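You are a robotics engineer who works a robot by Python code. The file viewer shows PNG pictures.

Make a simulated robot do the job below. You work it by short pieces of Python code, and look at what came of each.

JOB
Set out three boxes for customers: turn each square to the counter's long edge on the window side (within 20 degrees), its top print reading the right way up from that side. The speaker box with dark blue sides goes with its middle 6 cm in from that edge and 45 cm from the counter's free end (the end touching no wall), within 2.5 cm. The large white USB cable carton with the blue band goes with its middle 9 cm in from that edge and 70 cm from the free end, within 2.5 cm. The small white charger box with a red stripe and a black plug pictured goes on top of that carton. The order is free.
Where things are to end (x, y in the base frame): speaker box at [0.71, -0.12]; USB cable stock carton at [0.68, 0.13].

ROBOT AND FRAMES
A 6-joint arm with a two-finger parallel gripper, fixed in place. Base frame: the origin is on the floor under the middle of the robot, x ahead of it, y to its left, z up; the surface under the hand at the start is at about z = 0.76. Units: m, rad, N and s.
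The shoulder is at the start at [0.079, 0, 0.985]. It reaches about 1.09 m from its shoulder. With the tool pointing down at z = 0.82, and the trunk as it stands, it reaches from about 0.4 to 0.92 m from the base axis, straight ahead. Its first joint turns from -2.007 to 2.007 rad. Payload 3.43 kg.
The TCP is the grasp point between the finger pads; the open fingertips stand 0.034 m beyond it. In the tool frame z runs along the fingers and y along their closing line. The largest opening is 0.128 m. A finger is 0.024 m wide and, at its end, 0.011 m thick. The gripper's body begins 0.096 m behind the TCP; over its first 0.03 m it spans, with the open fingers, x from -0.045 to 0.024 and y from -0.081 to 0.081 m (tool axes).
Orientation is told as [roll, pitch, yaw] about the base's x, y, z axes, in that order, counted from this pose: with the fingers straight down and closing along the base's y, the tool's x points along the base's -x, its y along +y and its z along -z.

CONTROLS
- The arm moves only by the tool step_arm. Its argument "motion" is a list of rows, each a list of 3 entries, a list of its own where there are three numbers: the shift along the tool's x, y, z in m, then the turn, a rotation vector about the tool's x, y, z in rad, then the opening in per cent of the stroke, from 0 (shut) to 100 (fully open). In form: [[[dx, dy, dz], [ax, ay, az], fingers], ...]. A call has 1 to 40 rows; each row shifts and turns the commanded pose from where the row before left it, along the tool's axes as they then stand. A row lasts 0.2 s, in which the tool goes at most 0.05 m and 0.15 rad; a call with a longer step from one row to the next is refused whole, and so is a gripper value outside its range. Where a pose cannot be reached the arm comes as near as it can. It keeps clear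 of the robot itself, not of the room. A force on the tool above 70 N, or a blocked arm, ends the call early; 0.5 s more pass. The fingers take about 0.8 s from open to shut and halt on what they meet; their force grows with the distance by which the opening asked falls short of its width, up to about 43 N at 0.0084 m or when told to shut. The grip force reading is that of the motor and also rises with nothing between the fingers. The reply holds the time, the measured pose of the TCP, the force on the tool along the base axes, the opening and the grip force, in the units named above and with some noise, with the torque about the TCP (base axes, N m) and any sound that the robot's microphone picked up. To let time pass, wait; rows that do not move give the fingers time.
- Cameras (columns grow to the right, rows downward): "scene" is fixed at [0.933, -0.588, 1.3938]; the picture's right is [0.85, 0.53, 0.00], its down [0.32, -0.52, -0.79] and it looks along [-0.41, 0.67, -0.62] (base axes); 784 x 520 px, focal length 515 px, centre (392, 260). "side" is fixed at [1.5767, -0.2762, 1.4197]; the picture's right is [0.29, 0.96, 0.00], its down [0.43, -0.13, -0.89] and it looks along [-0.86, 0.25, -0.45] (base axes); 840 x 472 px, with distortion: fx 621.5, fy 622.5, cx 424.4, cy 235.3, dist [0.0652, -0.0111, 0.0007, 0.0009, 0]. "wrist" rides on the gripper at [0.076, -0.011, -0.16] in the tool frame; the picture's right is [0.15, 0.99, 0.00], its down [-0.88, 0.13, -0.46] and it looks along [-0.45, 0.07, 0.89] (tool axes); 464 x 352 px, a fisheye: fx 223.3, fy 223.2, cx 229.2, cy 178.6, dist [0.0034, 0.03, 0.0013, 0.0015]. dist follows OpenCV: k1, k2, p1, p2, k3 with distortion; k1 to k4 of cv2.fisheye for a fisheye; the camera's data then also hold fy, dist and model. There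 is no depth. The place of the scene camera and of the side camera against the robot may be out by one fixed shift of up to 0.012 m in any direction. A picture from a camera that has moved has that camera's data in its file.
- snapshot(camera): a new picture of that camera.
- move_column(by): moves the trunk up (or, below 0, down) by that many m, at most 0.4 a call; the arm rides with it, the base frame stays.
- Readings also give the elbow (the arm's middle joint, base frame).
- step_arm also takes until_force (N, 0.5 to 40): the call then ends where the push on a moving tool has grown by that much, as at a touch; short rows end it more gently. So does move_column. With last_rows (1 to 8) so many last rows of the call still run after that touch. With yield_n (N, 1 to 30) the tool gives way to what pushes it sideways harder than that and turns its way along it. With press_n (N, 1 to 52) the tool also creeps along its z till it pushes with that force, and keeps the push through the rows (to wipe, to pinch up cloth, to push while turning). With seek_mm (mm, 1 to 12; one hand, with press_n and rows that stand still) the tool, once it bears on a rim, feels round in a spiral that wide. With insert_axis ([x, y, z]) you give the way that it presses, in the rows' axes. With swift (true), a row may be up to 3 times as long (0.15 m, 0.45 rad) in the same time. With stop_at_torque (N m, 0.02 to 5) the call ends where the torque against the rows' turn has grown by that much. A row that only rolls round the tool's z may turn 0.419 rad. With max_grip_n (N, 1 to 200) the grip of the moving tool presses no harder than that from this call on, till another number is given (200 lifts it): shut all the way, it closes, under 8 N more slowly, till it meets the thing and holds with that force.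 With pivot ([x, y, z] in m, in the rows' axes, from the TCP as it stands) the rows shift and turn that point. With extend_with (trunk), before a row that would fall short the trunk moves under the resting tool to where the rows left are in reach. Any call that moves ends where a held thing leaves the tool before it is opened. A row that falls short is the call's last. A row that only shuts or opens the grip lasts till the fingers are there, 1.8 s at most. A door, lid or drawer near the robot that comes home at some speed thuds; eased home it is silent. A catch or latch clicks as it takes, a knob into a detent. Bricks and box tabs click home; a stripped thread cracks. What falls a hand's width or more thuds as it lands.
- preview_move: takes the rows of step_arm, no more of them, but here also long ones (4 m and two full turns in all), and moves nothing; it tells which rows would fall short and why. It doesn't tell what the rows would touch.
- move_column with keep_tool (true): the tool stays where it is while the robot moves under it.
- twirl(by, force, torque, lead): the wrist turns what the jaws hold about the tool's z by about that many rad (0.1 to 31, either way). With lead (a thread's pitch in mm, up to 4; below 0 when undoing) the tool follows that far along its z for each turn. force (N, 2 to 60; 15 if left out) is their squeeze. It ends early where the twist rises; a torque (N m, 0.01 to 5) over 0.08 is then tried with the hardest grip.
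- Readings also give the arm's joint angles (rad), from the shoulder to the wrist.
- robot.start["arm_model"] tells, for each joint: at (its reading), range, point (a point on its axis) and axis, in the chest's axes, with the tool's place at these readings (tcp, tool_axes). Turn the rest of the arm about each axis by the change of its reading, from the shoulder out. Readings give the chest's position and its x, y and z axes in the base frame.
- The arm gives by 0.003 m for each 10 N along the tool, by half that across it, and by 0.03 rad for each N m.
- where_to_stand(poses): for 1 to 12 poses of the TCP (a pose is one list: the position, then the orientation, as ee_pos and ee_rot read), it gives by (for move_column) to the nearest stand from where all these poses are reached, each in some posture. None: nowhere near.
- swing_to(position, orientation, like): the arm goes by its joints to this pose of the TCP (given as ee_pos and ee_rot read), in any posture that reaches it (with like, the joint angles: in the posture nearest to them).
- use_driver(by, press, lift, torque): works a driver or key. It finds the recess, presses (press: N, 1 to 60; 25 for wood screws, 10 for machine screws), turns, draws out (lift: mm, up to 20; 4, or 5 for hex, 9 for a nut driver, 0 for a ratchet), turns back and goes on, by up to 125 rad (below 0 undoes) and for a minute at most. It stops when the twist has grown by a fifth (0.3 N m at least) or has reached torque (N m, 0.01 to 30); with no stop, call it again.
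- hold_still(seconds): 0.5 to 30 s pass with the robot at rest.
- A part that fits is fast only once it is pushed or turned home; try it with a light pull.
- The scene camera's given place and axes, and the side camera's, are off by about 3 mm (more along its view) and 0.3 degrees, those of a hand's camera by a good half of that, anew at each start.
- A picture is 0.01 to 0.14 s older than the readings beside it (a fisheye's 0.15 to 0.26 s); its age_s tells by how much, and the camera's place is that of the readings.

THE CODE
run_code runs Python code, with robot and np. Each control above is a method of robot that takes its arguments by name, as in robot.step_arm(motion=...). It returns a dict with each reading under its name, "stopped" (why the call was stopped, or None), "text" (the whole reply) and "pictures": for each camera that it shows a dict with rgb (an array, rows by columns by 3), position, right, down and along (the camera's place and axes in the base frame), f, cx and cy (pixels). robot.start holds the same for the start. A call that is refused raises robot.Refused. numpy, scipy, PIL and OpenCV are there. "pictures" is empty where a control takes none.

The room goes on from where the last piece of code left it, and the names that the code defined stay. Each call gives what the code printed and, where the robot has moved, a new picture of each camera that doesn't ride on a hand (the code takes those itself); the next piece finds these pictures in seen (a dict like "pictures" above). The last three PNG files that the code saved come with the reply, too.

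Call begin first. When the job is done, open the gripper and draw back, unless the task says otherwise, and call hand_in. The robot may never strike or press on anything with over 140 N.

Request:
begin()

```text
The code runs in /workdir/runs/start0.
time: 0.0
ee_pos: [0.4355, 0.3638, 1.0644]
ee_rot: [-0.001, 0.001, 0.002]
wrist_force: [1.2, -0.4, -0.2]
moment: [0.0, -0.02, 0.01]
grip_width: 0.1282
grip_force: 0.0
joint angles: [-0.794, 0.131, 0.0, 1.73, 0.0, 1.283, 0.794]
elbow: [0.1481, 0.0688, 1.3962]
trunk travel left (down, up): [-0.5, 0.29]
chest position: [0.0776, -0.0001, 0.9838]
chest axes: [[1.0, -0.0002, 0.0], [0.0002, 1.0, -0.0001], [0.0, 0.0001, 1.0]]
at 0 s; pictures: scene, side
```

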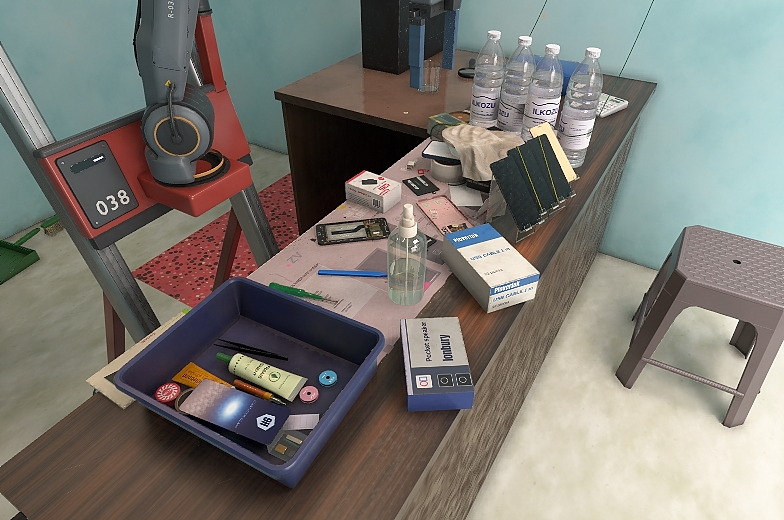

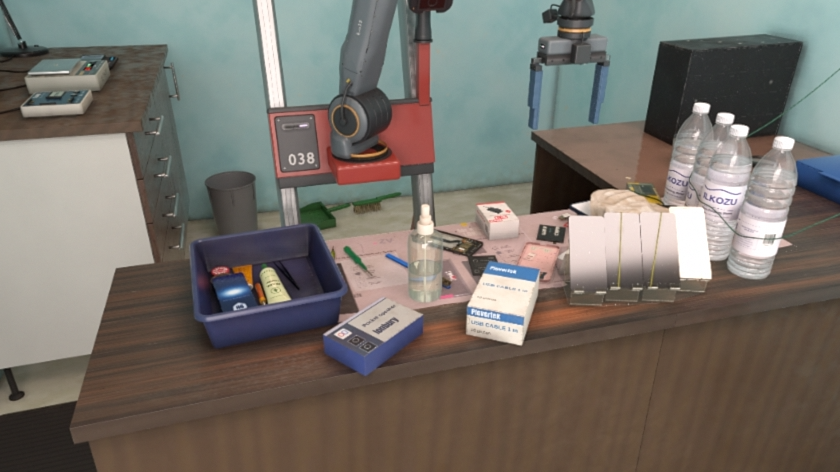

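```python
import json
from PIL import Image
print(robot.start.keys())
print(robot.start['text'])
print(robot.start['arm_model'])
for k,v in robot.start['pictures'].items():
    print(k,{a:b for a,b in v.items() if a!='rgb'}, v['rgb'].shape)
P=robot.start['pictures']
Image.fromarray(P['scene']['rgb']).crop((280,120,600,440)).resize((1280,1280),Image.LANCZOS).save('a.png')
Image.fromarray(P['side']['rgb']).crop((300,180,620,400)).resize((1440,990),Image.LANCZOS).save('b.png')
w=robot.snapshot(camera='wrist')
print({a:b for a,b in w['pictures']['wrist'].items() if a!='rgb'})
Image.fromarray(w['pictures']['wrist']['rgb']).resize((1160,880),Image.LANCZOS).save('c.png')
```

```text
dict_keys(['stopped', 'text', 'time', 'ee_pos', 'ee_rot', 'wrist_force', 'moment', 'grip_width', 'grip_force', 'joint angles', 'elbow', 'trunk travel left (down, up)', 'chest position', 'chest axes', 'pictures', 'arm_model'])
time: 0.0
ee_pos: [0.4355, 0.3638, 1.0644]
ee_rot: [-0.001, 0.001, 0.002]
wrist_force: [1.2, -0.4, -0.2]
moment: [0.0, -0.02, 0.01]
grip_width: 0.1282
grip_force: 0.0
joint angles: [-0.794, 0.131, 0.0, 1.73, 0.0, 1.283, 0.794]
elbow: [0.1481, 0.0688, 1.3962]
trunk travel left (down, up): [-0.5, 0.29]
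chest position: [0.0776, -0.0001, 0.9838]
chest axes: [[1.0, -0.0002, 0.0], [0.0002, 1.0, -0.0001], [0.0, 0.0001, 1.0]]
{'at': [-0.79447, 0.1302, 0.0, 1.72945, 0.00035, 1.28194, 0.79412], 'range': [[-1.95477, 1.95477], [-0.31416, 2.70526], [0.0, 0.0], [0.03491, 2.56563], [-2.86234, 2.86234], [-2.00713, 2.00713], [-3.00197, 3.00197]], 'point': [[0.0, -0.0001, -0.0999], [0.0, -0.0001, 0.0001], [0.0114, 0.0116, 0.125], [0.0667, 0.0678, 0.4112], [0.1651, 0.1681, 0.4123], [0.357, 0.3634, 0.331], [0.357, 0.3635, 0.261]], 'axis': [[0.0, 0.0001, -1.0], [-0.7135, 0.7007, 0.0], [0.0, 0.0, 0.0], [-0.7135, 0.7007, 0.0], [0.6717, 0.684, -0.2846], [-0.7134, 0.7007, 0.0004], [-0.0001, 0.0004, -1.0]], 'slides': [False, False, False, False, False, False, False], 'tcp': [0.3569, 0.3635, 0.08], 'tool_axes': [[-1.0, -0.0002, 0.0001], [-0.0002, 1.0, 0.0004], [-0.0001, 0.0004, -1.0]]}
scene {'position': array([ 0.933 , -0.588 ,  1.3938]), 'right': array([0.8508, 0.5255, 0.    ]), 'down': array([ 0.3239, -0.5244, -0.7874]), 'along': array([-0.4138,  0.67  , -0.6164]), 'f': 515.1, 'cx': 392.0, 'cy': 260.0, 'age_s': 0.117} (520, 784, 3)
wrist {'position': array([0.3589, 0.3532, 1.2222]), 'right': array([-0.147 ,  0.9891,  0.    ]), 'down': array([0.8799, 0.1308, 0.4569]), 'along': array([ 0.4519,  0.0671, -0.8896]), 'f': 223.3, 'cx': 229.2, 'cy': 178.6, 'fy': 223.2, 'dist': array([0.0034, 0.03  , 0.0013, 0.0015]), 'model': 'fisheye', 'age_s': 0.176} (352, 464, 3)
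side {'position': array([ 1.5767, -0.2762,  1.4197]), 'right': array([0.2854, 0.9584, 0.    ]), 'down': array([ 0.4315, -0.1285, -0.8929]), 'along': array([-0.8558,  0.2548, -0.4502]), 'f': 621.5, 'cx': 424.4, 'cy': 235.3, 'fy': 622.5, 'dist': array([ 0.0652, -0.0111,  0.0007,  0.0009,  0.    ]), 'model': 'radial', 'age_s': 0.087} (472, 840, 3)
{'position': array([0.3589, 0.3532, 1.2222]), 'right': array([-0.147 ,  0.9891,  0.    ]), 'down': array([0.8799, 0.1308, 0.4569]), 'along': array([ 0.4519,  0.0671, -0.8896]), 'f': 223.3, 'cx': 229.2, 'cy': 178.6, 'fy': 223.2, 'dist': array([0.0034, 0.03  , 0.0013, 0.0015]), 'model': 'fisheye', 'age_s': 0.176}
at 0 s; pictures: a.png, b.png, c.png
```

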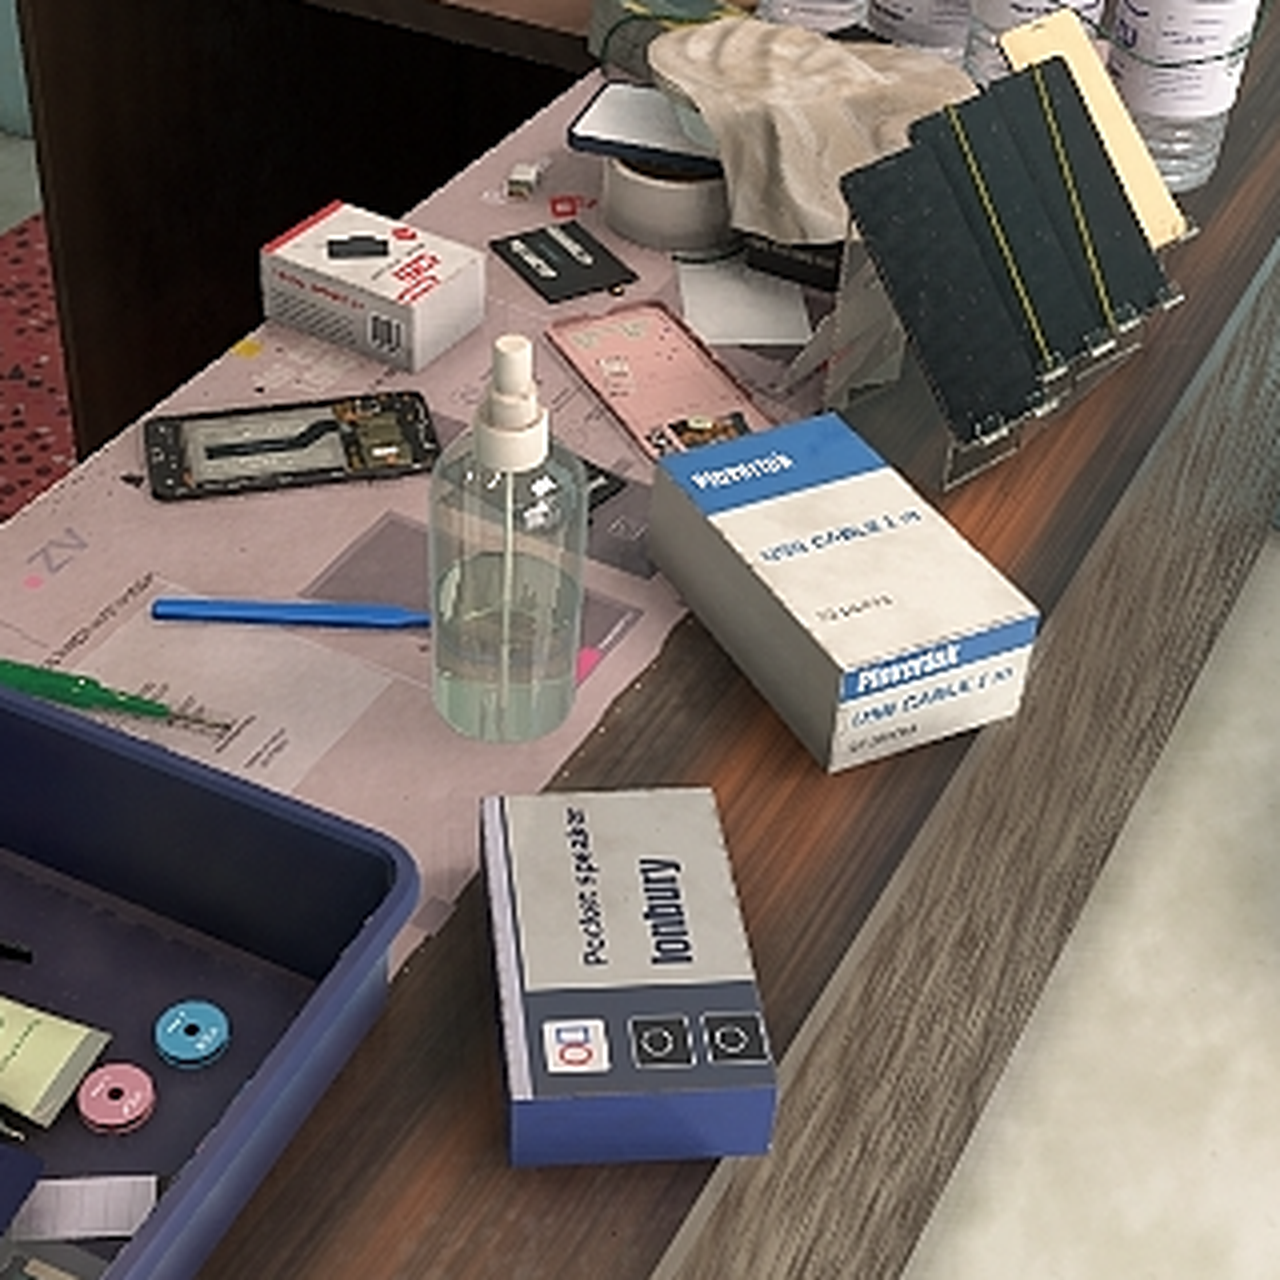

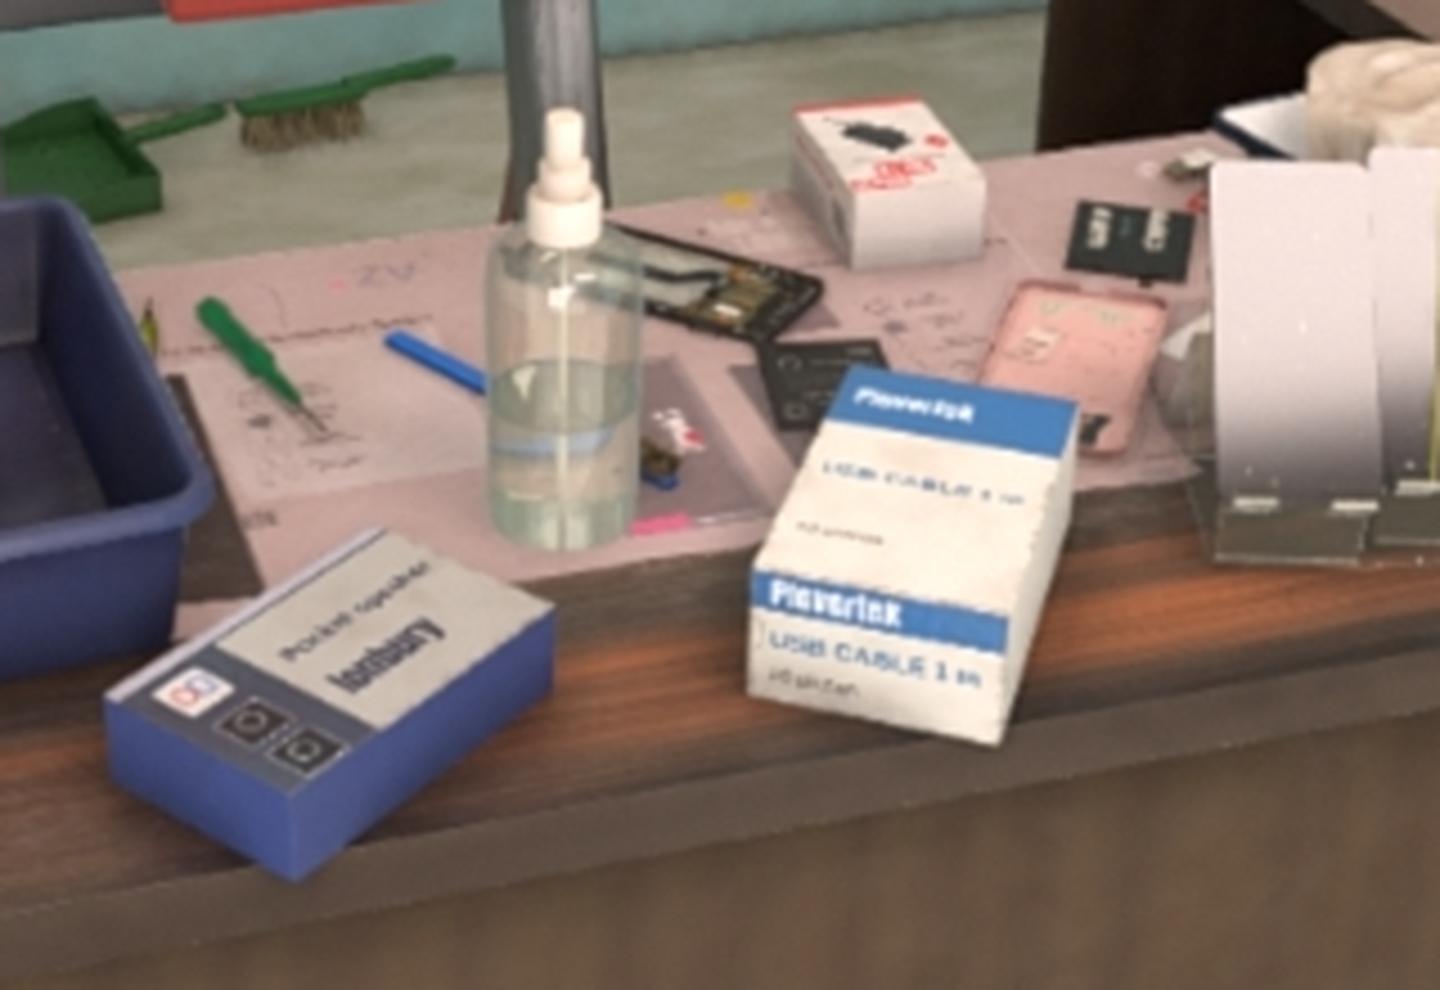

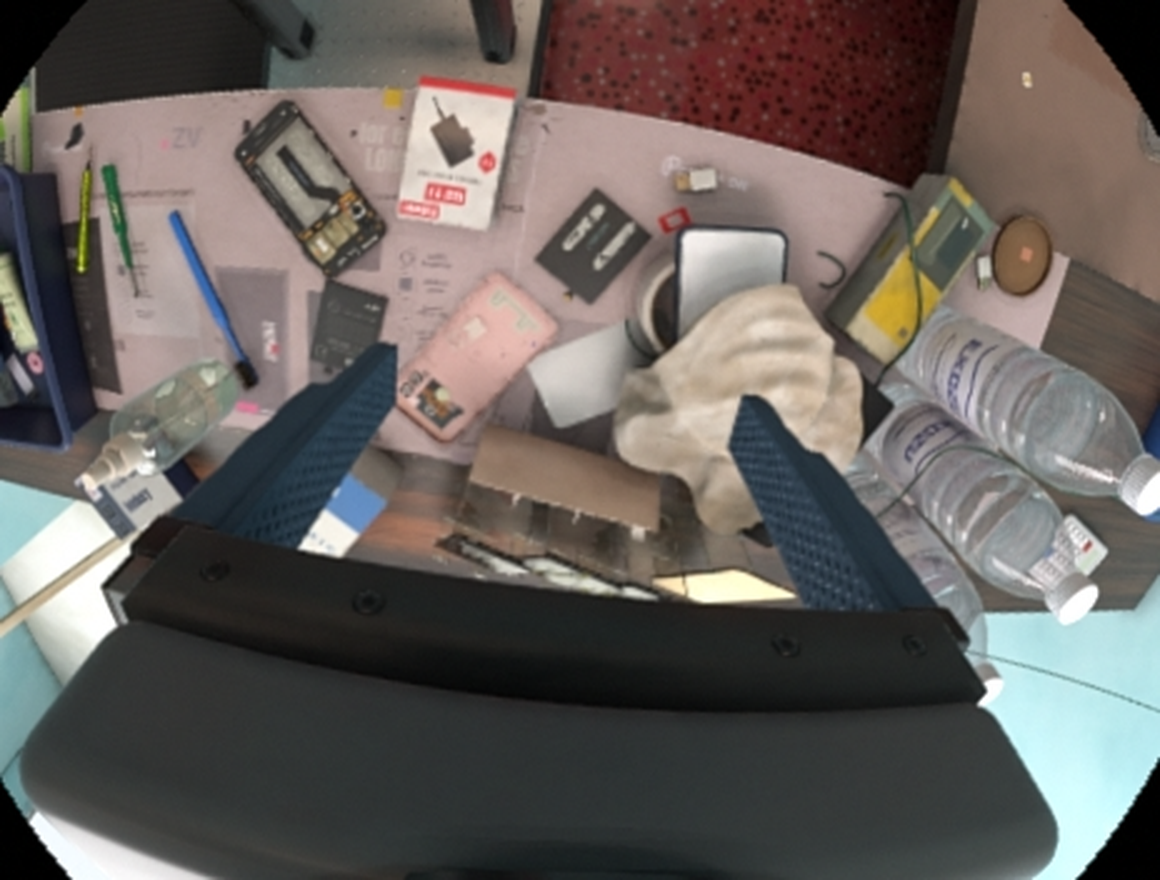

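```python
import cv2
from scipy.spatial.transform import Rotation as Rot
def ray(c,uv):
    uv=np.array(uv,float).reshape(-1,1,2)
    K=np.array([[c['f'],0,c['cx']],[0,c.get('fy',c['f']),c['cy']],[0,0,1]])
    m=c.get('model')
    if m=='fisheye': n=cv2.fisheye.undistortPoints(uv,K,np.array(c['dist']).reshape(4,1))
    elif m=='radial': n=cv2.undistortPoints(uv,K,np.array(c['dist']))
    else: n=cv2.undistortPoints(uv,K,None)
    n=n.reshape(-1,2)
    d=n[:,:1]*c['right']+n[:,1:]*c['down']+c['along']
    d/=np.linalg.norm(d,axis=1,keepdims=True)
    return d if len(d)>1 else d[0]
def proj(c,p):
    p=np.array(p,float).reshape(-1,3)-c['position']
    q=np.stack([p@c['right'],p@c['down'],p@c['along']],1)
    fy=c.get('fy',c['f']); m=c.get('model')
    if m=='fisheye':
        r=np.hypot(q[:,0],q[:,1]); th=np.arctan2(r,q[:,2]); k=c['dist']
        td=th*(1+k[0]*th**2+k[1]*th**4+k[2]*th**6+k[3]*th**8)
        x=q[:,0]/np.maximum(r,1e-9)*td; y=q[:,1]/np.maximum(r,1e-9)*td
    else:
        x=q[:,0]/q[:,2]; y=q[:,1]/q[:,2]
        if m=='radial':
            k1,k2,p1,p2,k3=c['dist']; r2=x*x+y*y; g=1+k1*r2+k2*r2**2+k3*r2**3
            x,y=x*g+2*p1*x*y+p2*(r2+2*x*x), y*g+p1*(r2+2*y*y)+2*p2*x*y
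    return np.stack([c['f']*x+c['cx'],fy*y+c['cy']],1)
def onz(c,uv,z):
    d=np.atleast_2d(ray(c,uv)); t=(z-c['position'][2])/d[:,2]
    o=c['position']+d*t[:,None]
    return o if len(o)>1 else o[0]
def tri(obs):
    A=np.zeros((3,3));b=np.zeros(3)
    for c,uv in obs:
        d=ray(c,uv);M=np.eye(3)-np.outer(d,d);A+=M;b+=M@c['position']
    p=np.linalg.solve(A,b)
    return p,[float(np.linalg.norm(np.cross(p-c['position'],ray(c,uv)))) for c,uv in obs]
np.set_printoptions(precision=4,suppress=True)
S=P['scene'];D=P['side'];W=P['wrist']
sa=lambda u,v:(280+u/4-.5,120+v/4-.5)
sb=lambda u,v:(300+u/4.5-.5,180+v/4.5-.5)
sc=lambda u,v:(u/2.5-.5,v/2.5-.5)
pts={'spk1':((480,797),(385,527)),'spk2':((714,788),(555,605)),'spk3':((775,1088),(295,792)),'spk4':((511,1100),(105,697)),'spk3b':((770,1153),(295,880)),'spk4b':((513,1165),(110,780)),
'usb1':((655,458),(851,366)),'usb2':((833,412),(1080,402)),'usb3':((1040,612),(1008,612)),'usb4':((841,672),(753,568)),'usb4b':((832,772),(748,695)),'usb3b':((1017,712),(1000,745)),
'ch1':((262,252),(793,105)),'ch2':((338,202),(918,97)),'ch3':((486,254),(985,178)),'ch4':((413,310),(850,192)),'ch4b':((415,372),(852,268)),
'spray':((513,340),(565,113)),'ph':((843,178),(1213,162))}
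for k,(a,b) in pts.items(): print(k,*tri([(S,sa(*a)),(D,sb(*b))]))
print('counter',onz(D,[(70,428),(116,268),(840,283),(500,350)],0.76))
print(onz(S,[(395,518),(657,83),(0,468),(23,518)],0.76))
```

```text
spk1 [ 0.6274 -0.0698  0.8038] [0.001630228984081666, 0.0016302289840814806]
spk2 [ 0.7084 -0.0211  0.8093] [0.001120906544460173, 0.0011209065444602]
spk3 [ 0.7906 -0.141   0.8066] [0.001958147988371017, 0.001958147988371163]
spk4 [ 0.7158 -0.196   0.8079] [0.0008704972186471984, 0.0008704972186471614]
spk3b [ 0.793  -0.1425  0.7712] [0.0010097498661889826, 0.0010097498661888493]
spk4b [ 0.7177 -0.1967  0.7723] [0.00045036422745603315, 0.0004503642274560274]
usb1 [0.5937 0.1473 0.8278] [0.00021089476588082698, 0.0002108947658809342]
usb2 [0.6501 0.2285 0.8276] [0.0002377507162559805, 0.0002377507162559185]
usb3 [0.7883 0.1313 0.829 ] [0.0009074528407002951, 0.0009074528407003008]
usb4 [0.7301 0.052  0.8266] [0.0007443920943149497, 0.0007443920943149821]
usb4b [0.7335 0.0507 0.7708] [0.00015110905716639328, 0.00015110905716617267]
usb3b [0.788  0.1329 0.7686] [0.0002851895810355681, 0.00028518958103558866]
ch1 [0.3024 0.2307 0.8153] [0.0026174570326375317, 0.002617457032637599]
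ch2 [0.3062 0.3015 0.8141] [0.001169773834509959, 0.001169773834509886]
ch3 [0.4132 0.2922 0.8157] [0.0011646859285881718, 0.0011646859285880577]
ch4 [0.4103 0.2203 0.8158] [0.0017565381362693365, 0.0017565381362693322]
ch4b [0.4084 0.2245 0.7723] [0.001132961981179642, 0.0011329619811797133]
spray [0.5874 0.0192 0.9604] [0.001038301058549867, 0.0010383010585496527]
ph [0.6138 0.3003 0.9136] [0.00040732563872894587, 0.00040732563872905754]
counter [[ 0.7662 -0.5677  0.76  ]
 [ 0.2831 -0.5698  0.76  ]
 [ 0.7618  0.8334  0.76  ]
 [ 0.7796  0.0969  0.76  ]]
[[ 0.7784 -0.3307  0.76  ]
 [ 0.7728  1.4656  0.76  ]
 [ 0.3018 -0.5484  0.76  ]
 [ 0.3931 -0.5686  0.76  ]]
at 0 s; pictures: none, as the robot has not moved
```

```python
R0=np.diag([-1.,1,-1])
def Rm(rpy): return Rot.from_euler('xyz',rpy).as_matrix()@R0
st={'r':robot.start}
def show(r):
    print('t',r['time'],'pos',np.array(r['ee_pos']),'rot',np.array(r['ee_rot']),'F',r['wrist_force'],'M',r['moment'],'w',r['grip_width'],'gf',r['grip_force'],'q',r['joint angles'],'stopped',r['stopped'])
    for l in r['text'].split('\n'):
        if not l.startswith(('time','ee_','wrist_force','moment','grip_','joint','elbow','trunk','chest')): print('  >',l)
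def rows_to(p0,Ra,p1,Rb,g,v=0.025,w=0.1,ease=True):
    p0=np.array(p0,float);p1=np.array(p1,float)
    rv=Rot.from_matrix(Ra.T@Rb).as_rotvec()
    n=max(1,int(np.ceil(max(np.linalg.norm(p1-p0)/v,np.linalg.norm(rv)/w))))
    wt=np.ones(n)
    if ease and n>=2: wt=np.r_[0.4,np.ones(n),0.4]
    s=np.r_[0,np.cumsum(wt)/wt.sum()]
    rows=[]
    for a,b in zip(s[:-1],s[1:]):
        R=Ra@Rot.from_rotvec(rv*a).as_matrix()
        rows.append([(R.T@(p1-p0)*(b-a)).tolist(),(rv*(b-a)).tolist(),g])
    return rows
G={'g':100}
def move(p=None,rpy=None,g=None,v=0.025,w=0.1,preview=False,quiet=False,**kw):
    r=st['r']
    p0=np.array(r['ee_pos']);Ra=Rm(r['ee_rot'])
    if g is None:g=G['g']
    p1=p0 if p is None else p
    Rb=Ra if rpy is None else Rm(rpy)
    rows=rows_to(p0,Ra,p1,Rb,g,v,w)
    if preview:
        print(robot.preview_move(motion=rows[:40])['text']);return
    G['g']=g
    for i in range(0,len(rows),40):
        r=robot.step_arm(motion=rows[i:i+40],**kw); st['r']=r
        if r['stopped']:break
    if not quiet: show(r)
    return r
def grip(g,n=2,**kw):
    G['g']=g
    r=robot.step_arm(motion=[[[0,0,0],[0,0,0],g]]*n,**kw); st['r']=r; show(r); return r
def snap(cam='wrist',fn=None,scale=2.5,crop=None):
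    c=robot.snapshot(camera=cam)['pictures'][cam]
    if fn: save(c,fn,scale,crop)
    return c
def save(c,fn,scale=2.5,crop=None):
    im=Image.fromarray(c['rgb'])
    if crop: im=im.crop(crop)
    im.resize((int(im.width*scale),int(im.height*scale)),Image.LANCZOS).save(fn)
def ortho(c,z,x0,x1,y0,y1,res=0.0004,fn=None,grid=0.02):
    # as seen from the window side: down=+x, right=+y
    xs=np.arange(x0,x1,res);ys=np.arange(y0,y1,res)
    X,Y=np.meshgrid(xs,ys,indexing='ij')
    uv=proj(c,np.stack([X.ravel(),Y.ravel(),np.full(X.size,z)],1)).astype(np.float32)
    im=cv2.remap(np.ascontiguousarray(c['rgb']),uv[:,0].reshape(X.shape),uv[:,1].reshape(X.shape),cv2.INTER_CUBIC)
    if grid:
        for x in np.arange(np.ceil(x0/grid)*grid,x1,grid):
            i=int(round((x-x0)/res)); cv2.line(im,(0,i),(12,i),(255,255,0),1); cv2.putText(im,'%.2f'%x,(14,i+4),0,0.4,(255,255,0),1)
            for y in np.arange(np.ceil(y0/grid)*grid,y1,grid):
                cv2.circle(im,(int(round((y-y0)/res)),i),1,(0,255,0),-1)
        for y in np.arange(np.ceil(y0/grid)*grid,y1,grid):
            j=int(round((y-y0)/res)); cv2.line(im,(j,0),(j,12),(255,255,0),1); cv2.putText(im,'%.2f'%y,(j-16,24),0,0.4,(255,255,0),1)
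    if fn: Image.fromarray(im).save(fn)
    return im
move([0.37,0.26,0.98],[0,0,0],preview=True)
move([0.37,0.26,0.98],[0,0,0])
robot.hold_still(seconds=0.5)
W1=snap('wrist','a.png')
ortho(W1,0.813,0.26,0.46,0.16,0.36,res=0.00025,fn='b.png')
```

```text
every row is in reach
t 2.1 pos [0.37   0.2594 0.9794] rot [0.001 0.001 0.002] F [0.7, -0.1, -0.3] M [0.05, 0.0, -0.01] w 0.1282 gf 0.1 q [-0.728, -0.08, 0.0, 2.18, 0.0, 1.042, 0.728] stopped None
at 3 s; pictures: scene, side, a.png, b.png
```

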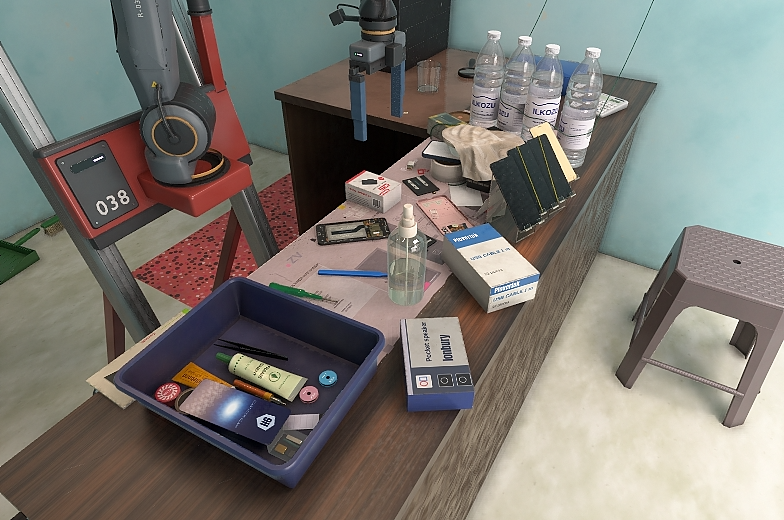

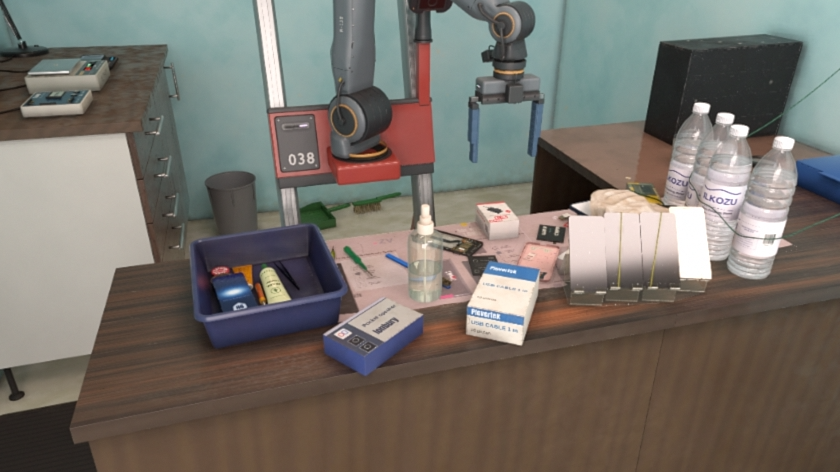

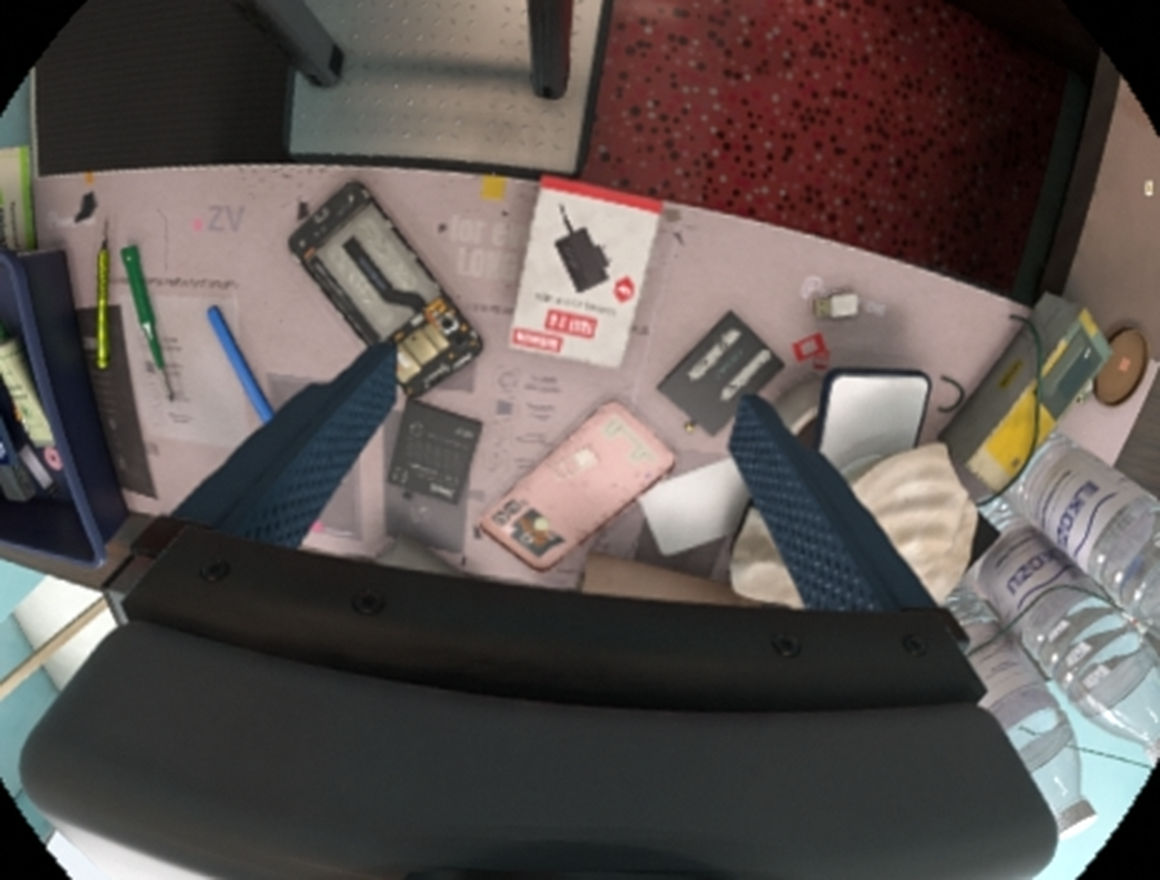

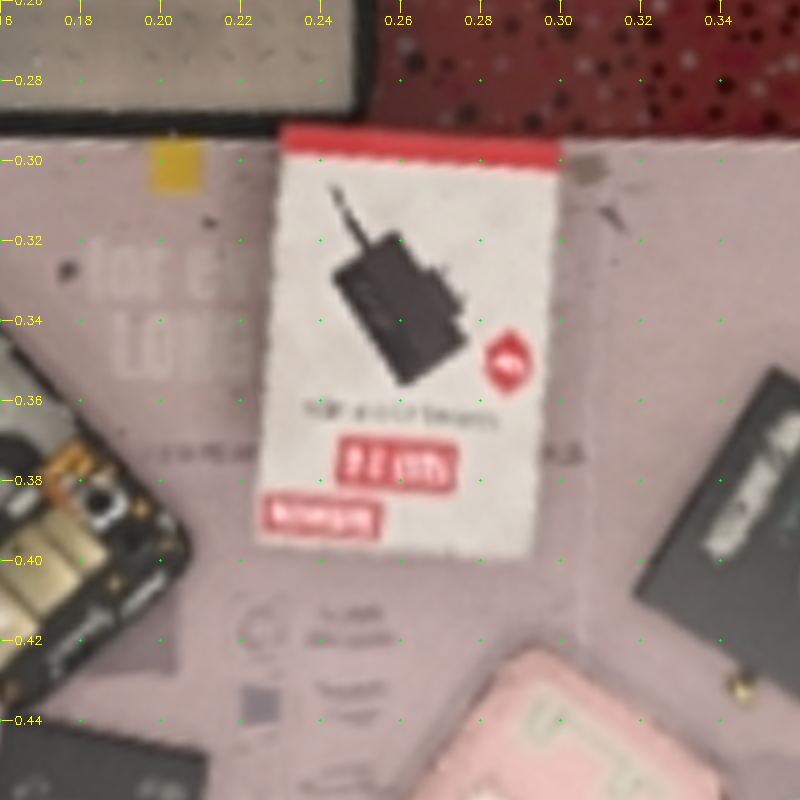

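```python
move([0.40,0.262,0.87],[0,0,0])
robot.hold_still(seconds=0.5)
W2=snap('wrist','a.png')
im=ortho(W2,0.813,0.27,0.42,0.19,0.34,res=0.0002,fn='b.png')
ims=[ortho(snap('wrist'),0.813,0.28,0.41,0.21,0.32,res=0.00015,grid=0).astype(float) for i in range(5)]
m=np.mean(ims,0); m=np.clip(m+1.2*(m-cv2.GaussianBlur(m,(0,0),6)),0,255).astype(np.uint8)
Image.fromarray(np.hstack([m,m[::-1,::-1]])).save('c.png')
```

```text
t 4.5 pos [0.4005 0.2628 0.8701] rot [-0.001  0.002  0.002] F [-0.1, 0.5, 0.0] M [0.01, 0.01, 0.0] w 0.1282 gf 0.1 q [-0.684, 0.129, 0.0, 2.246, 0.0, 0.766, 0.682] stopped None
at 5 s; pictures: scene, side, a.png, b.png, c.png
```

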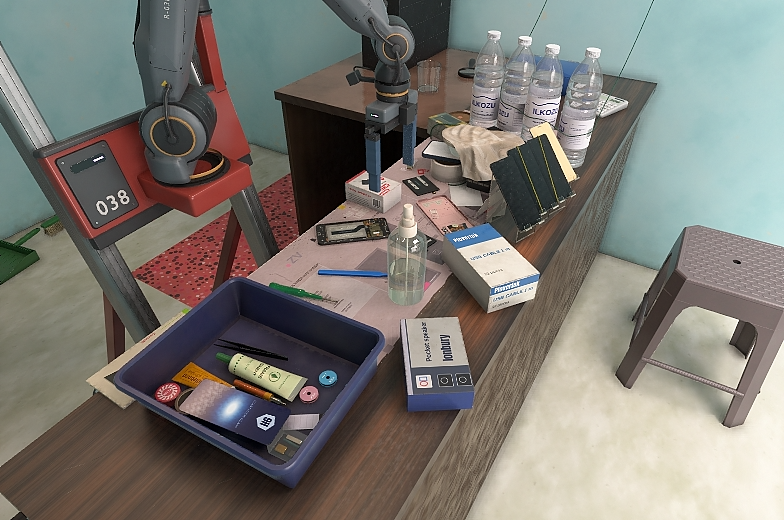

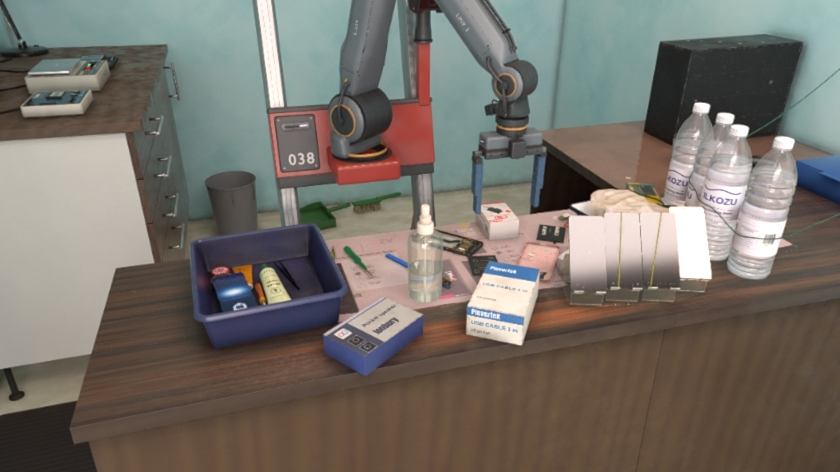

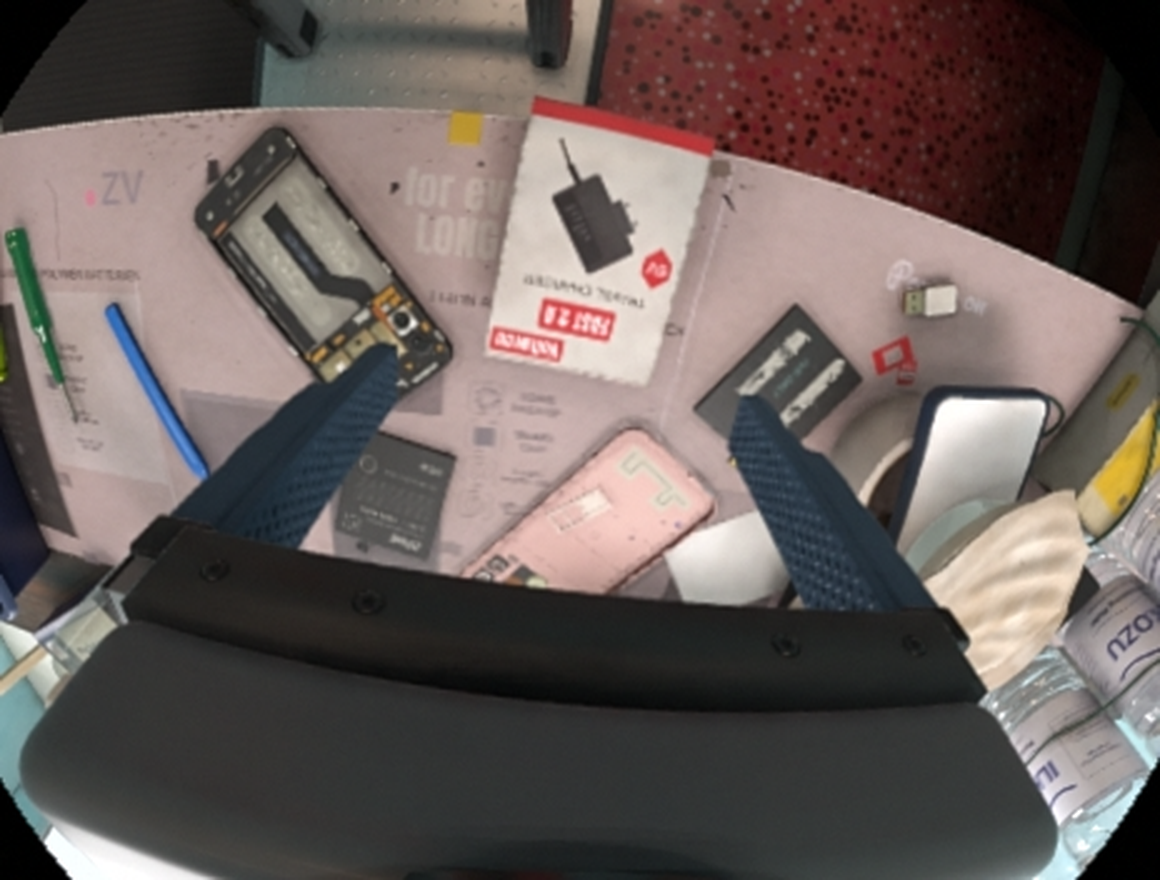

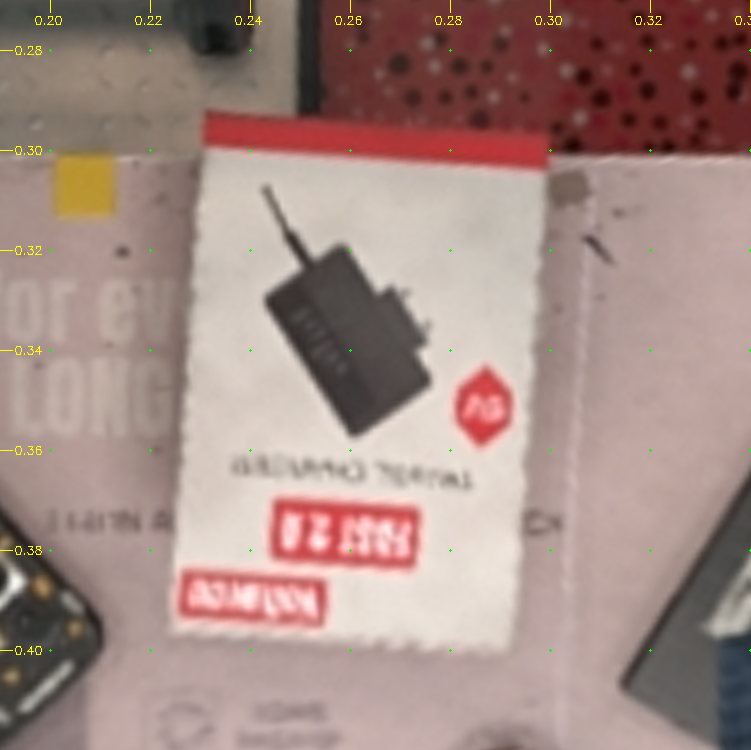

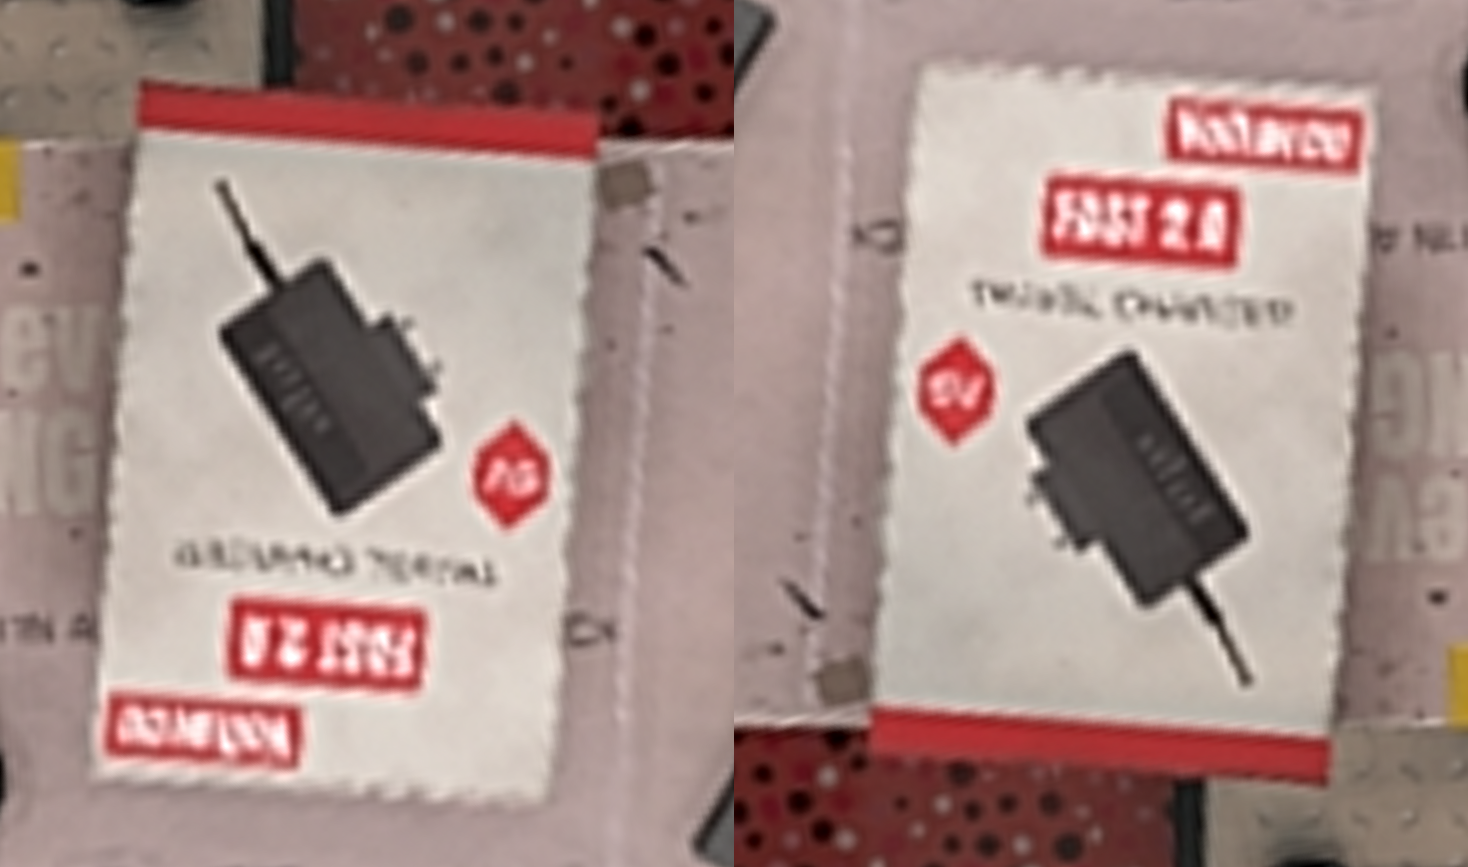

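```python
move([0.40,0.262,1.05],[0,0,0],quiet=True)
move([0.70,0.12,1.05],[0,0,0])
robot.hold_still(seconds=0.5)
W3=snap('wrist','a.png')
ortho(W3,0.826,0.52,0.84,-0.04,0.34,res=0.0004,fn='b.png')
ortho(W3,0.768,0.48,0.84,-0.24,0.34,res=0.0005,fn='c.png')
```

```text
t 10.9 pos [0.7018 0.1214 1.0486] rot [0.    0.004 0.001] F [-0.9, -0.2, 0.5] M [-0.01, -0.01, 0.02] w 0.1282 gf 0.1 q [-0.194, 0.44, 0.0, 1.34, 0.0, 1.365, 0.194] stopped None
at 11 s; pictures: scene, side, a.png, b.png, c.png
```

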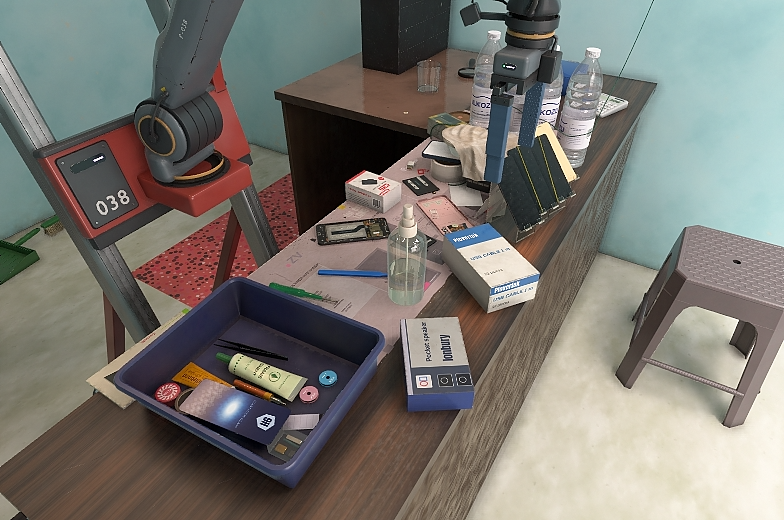

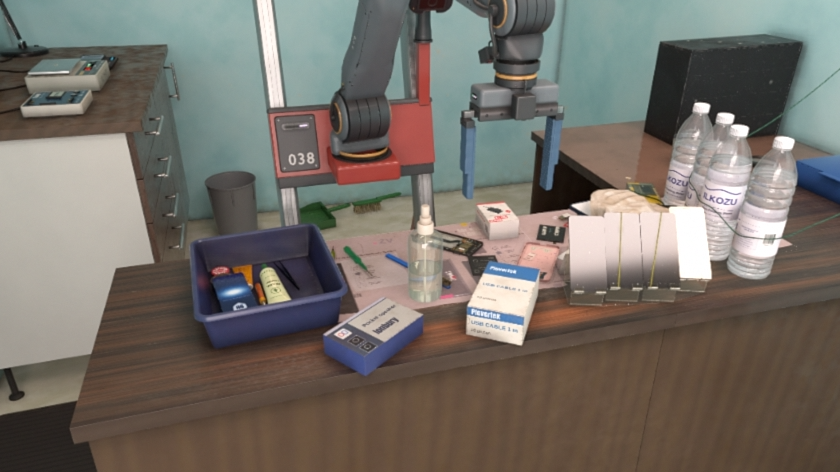

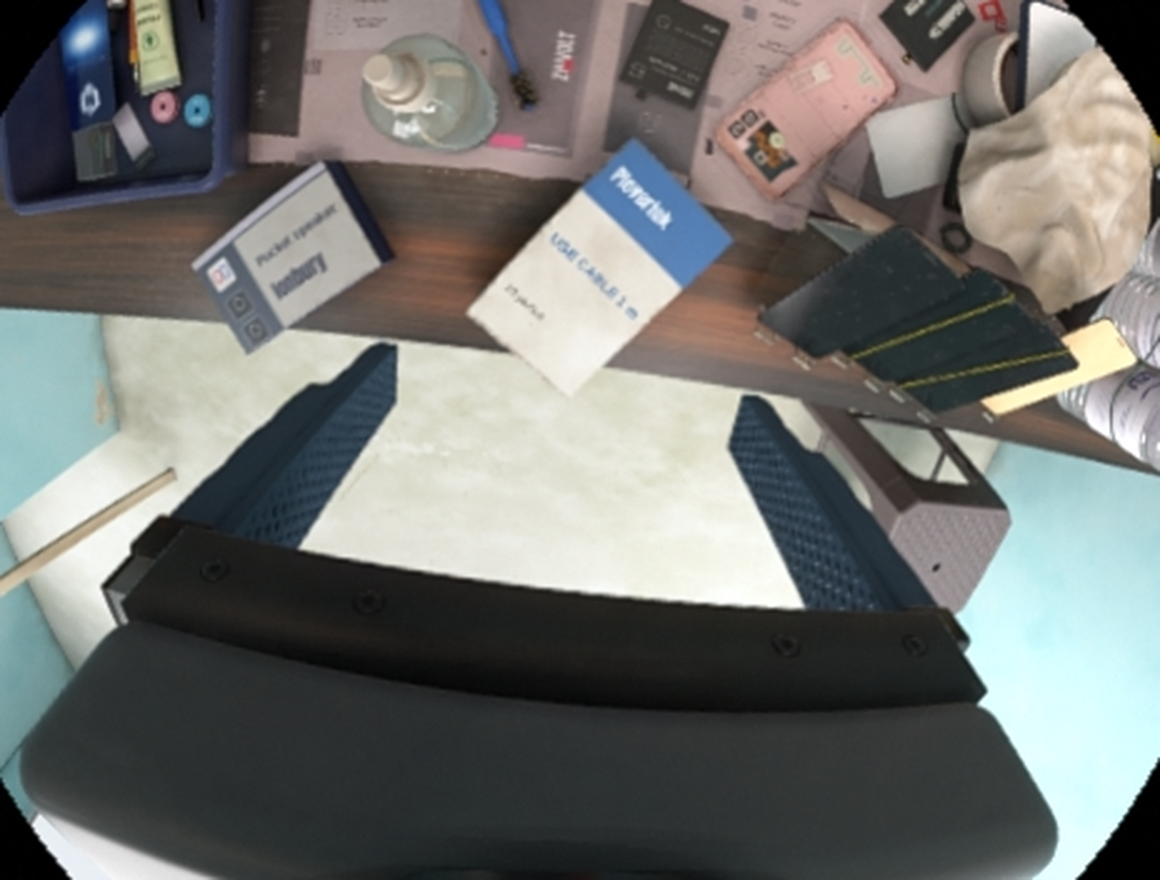

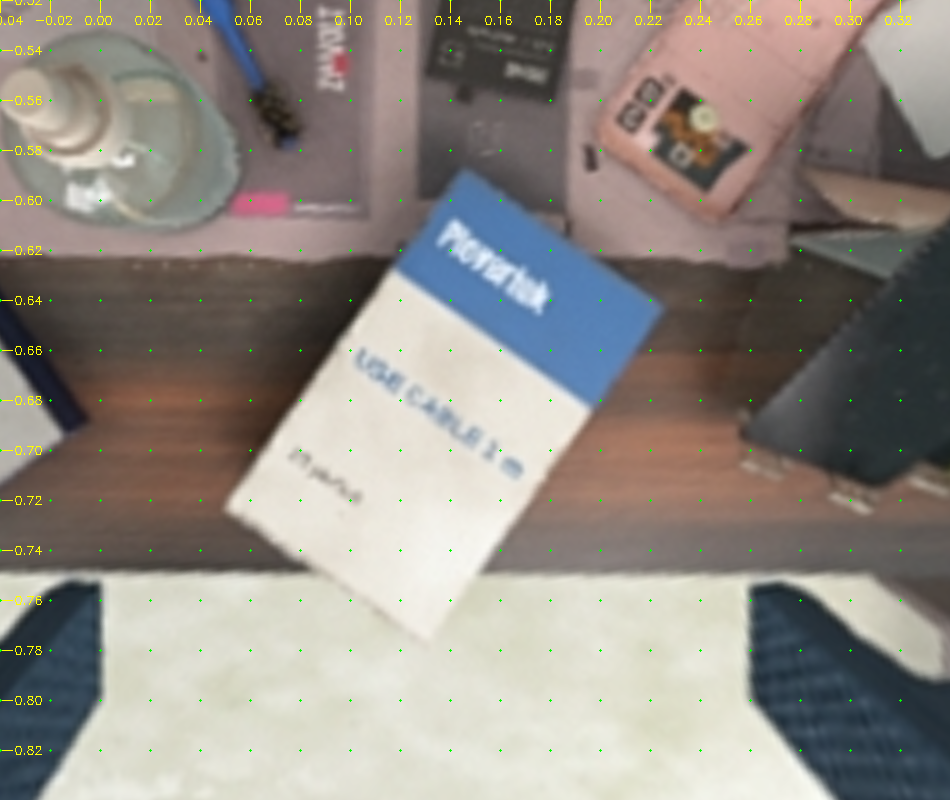

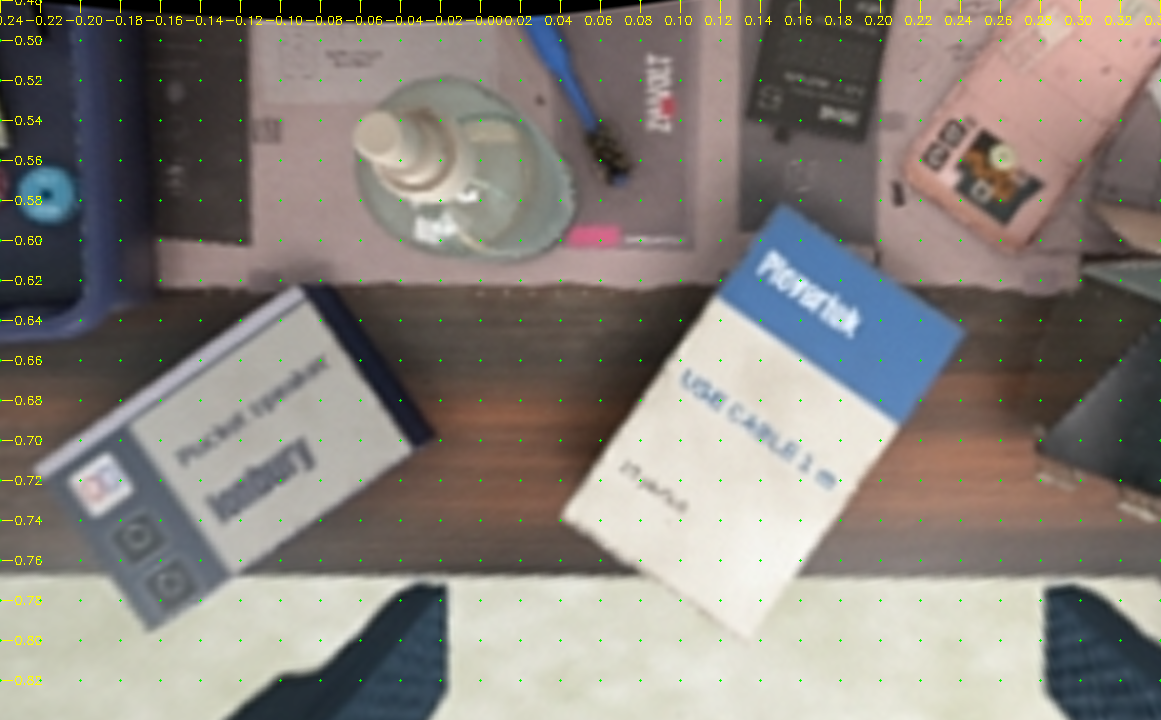

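```python
yw=np.radians(-35.1)
move([0.683,0.1385,1.03],[0,0,yw],quiet=True)
move([0.683,0.1385,0.90],[0,0,yw],v=0.02)
st['r']=robot.hold_still(seconds=0.5); show(st['r'])
W4=snap('wrist','a.png')
ortho(W4,0.826,0.52,0.84,-0.04,0.34,res=0.0004,fn='b.png')
```

```text
t 15.6 pos [0.6823 0.1364 0.8984] rot [ 0.002  0.005 -0.61 ] F [-0.9, -0.5, 0.3] M [-0.01, 0.02, -0.01] w 0.1282 gf 0.0 q [-0.222, 0.504, 0.0, 1.611, 0.007, 1.028, 0.829] stopped None
t 16.1 pos [0.6823 0.1364 0.8986] rot [ 0.002  0.005 -0.61 ] F [-0.5, -0.5, -0.1] M [-0.02, -0.03, 0.0] w 0.1282 gf 0.1 q [-0.222, 0.504, 0.0, 1.613, 0.007, 1.026, 0.829] stopped None
  > mean force: [0.05, 0.02, -0.01]
at 16 s; pictures: scene, side, a.png, b.png
```

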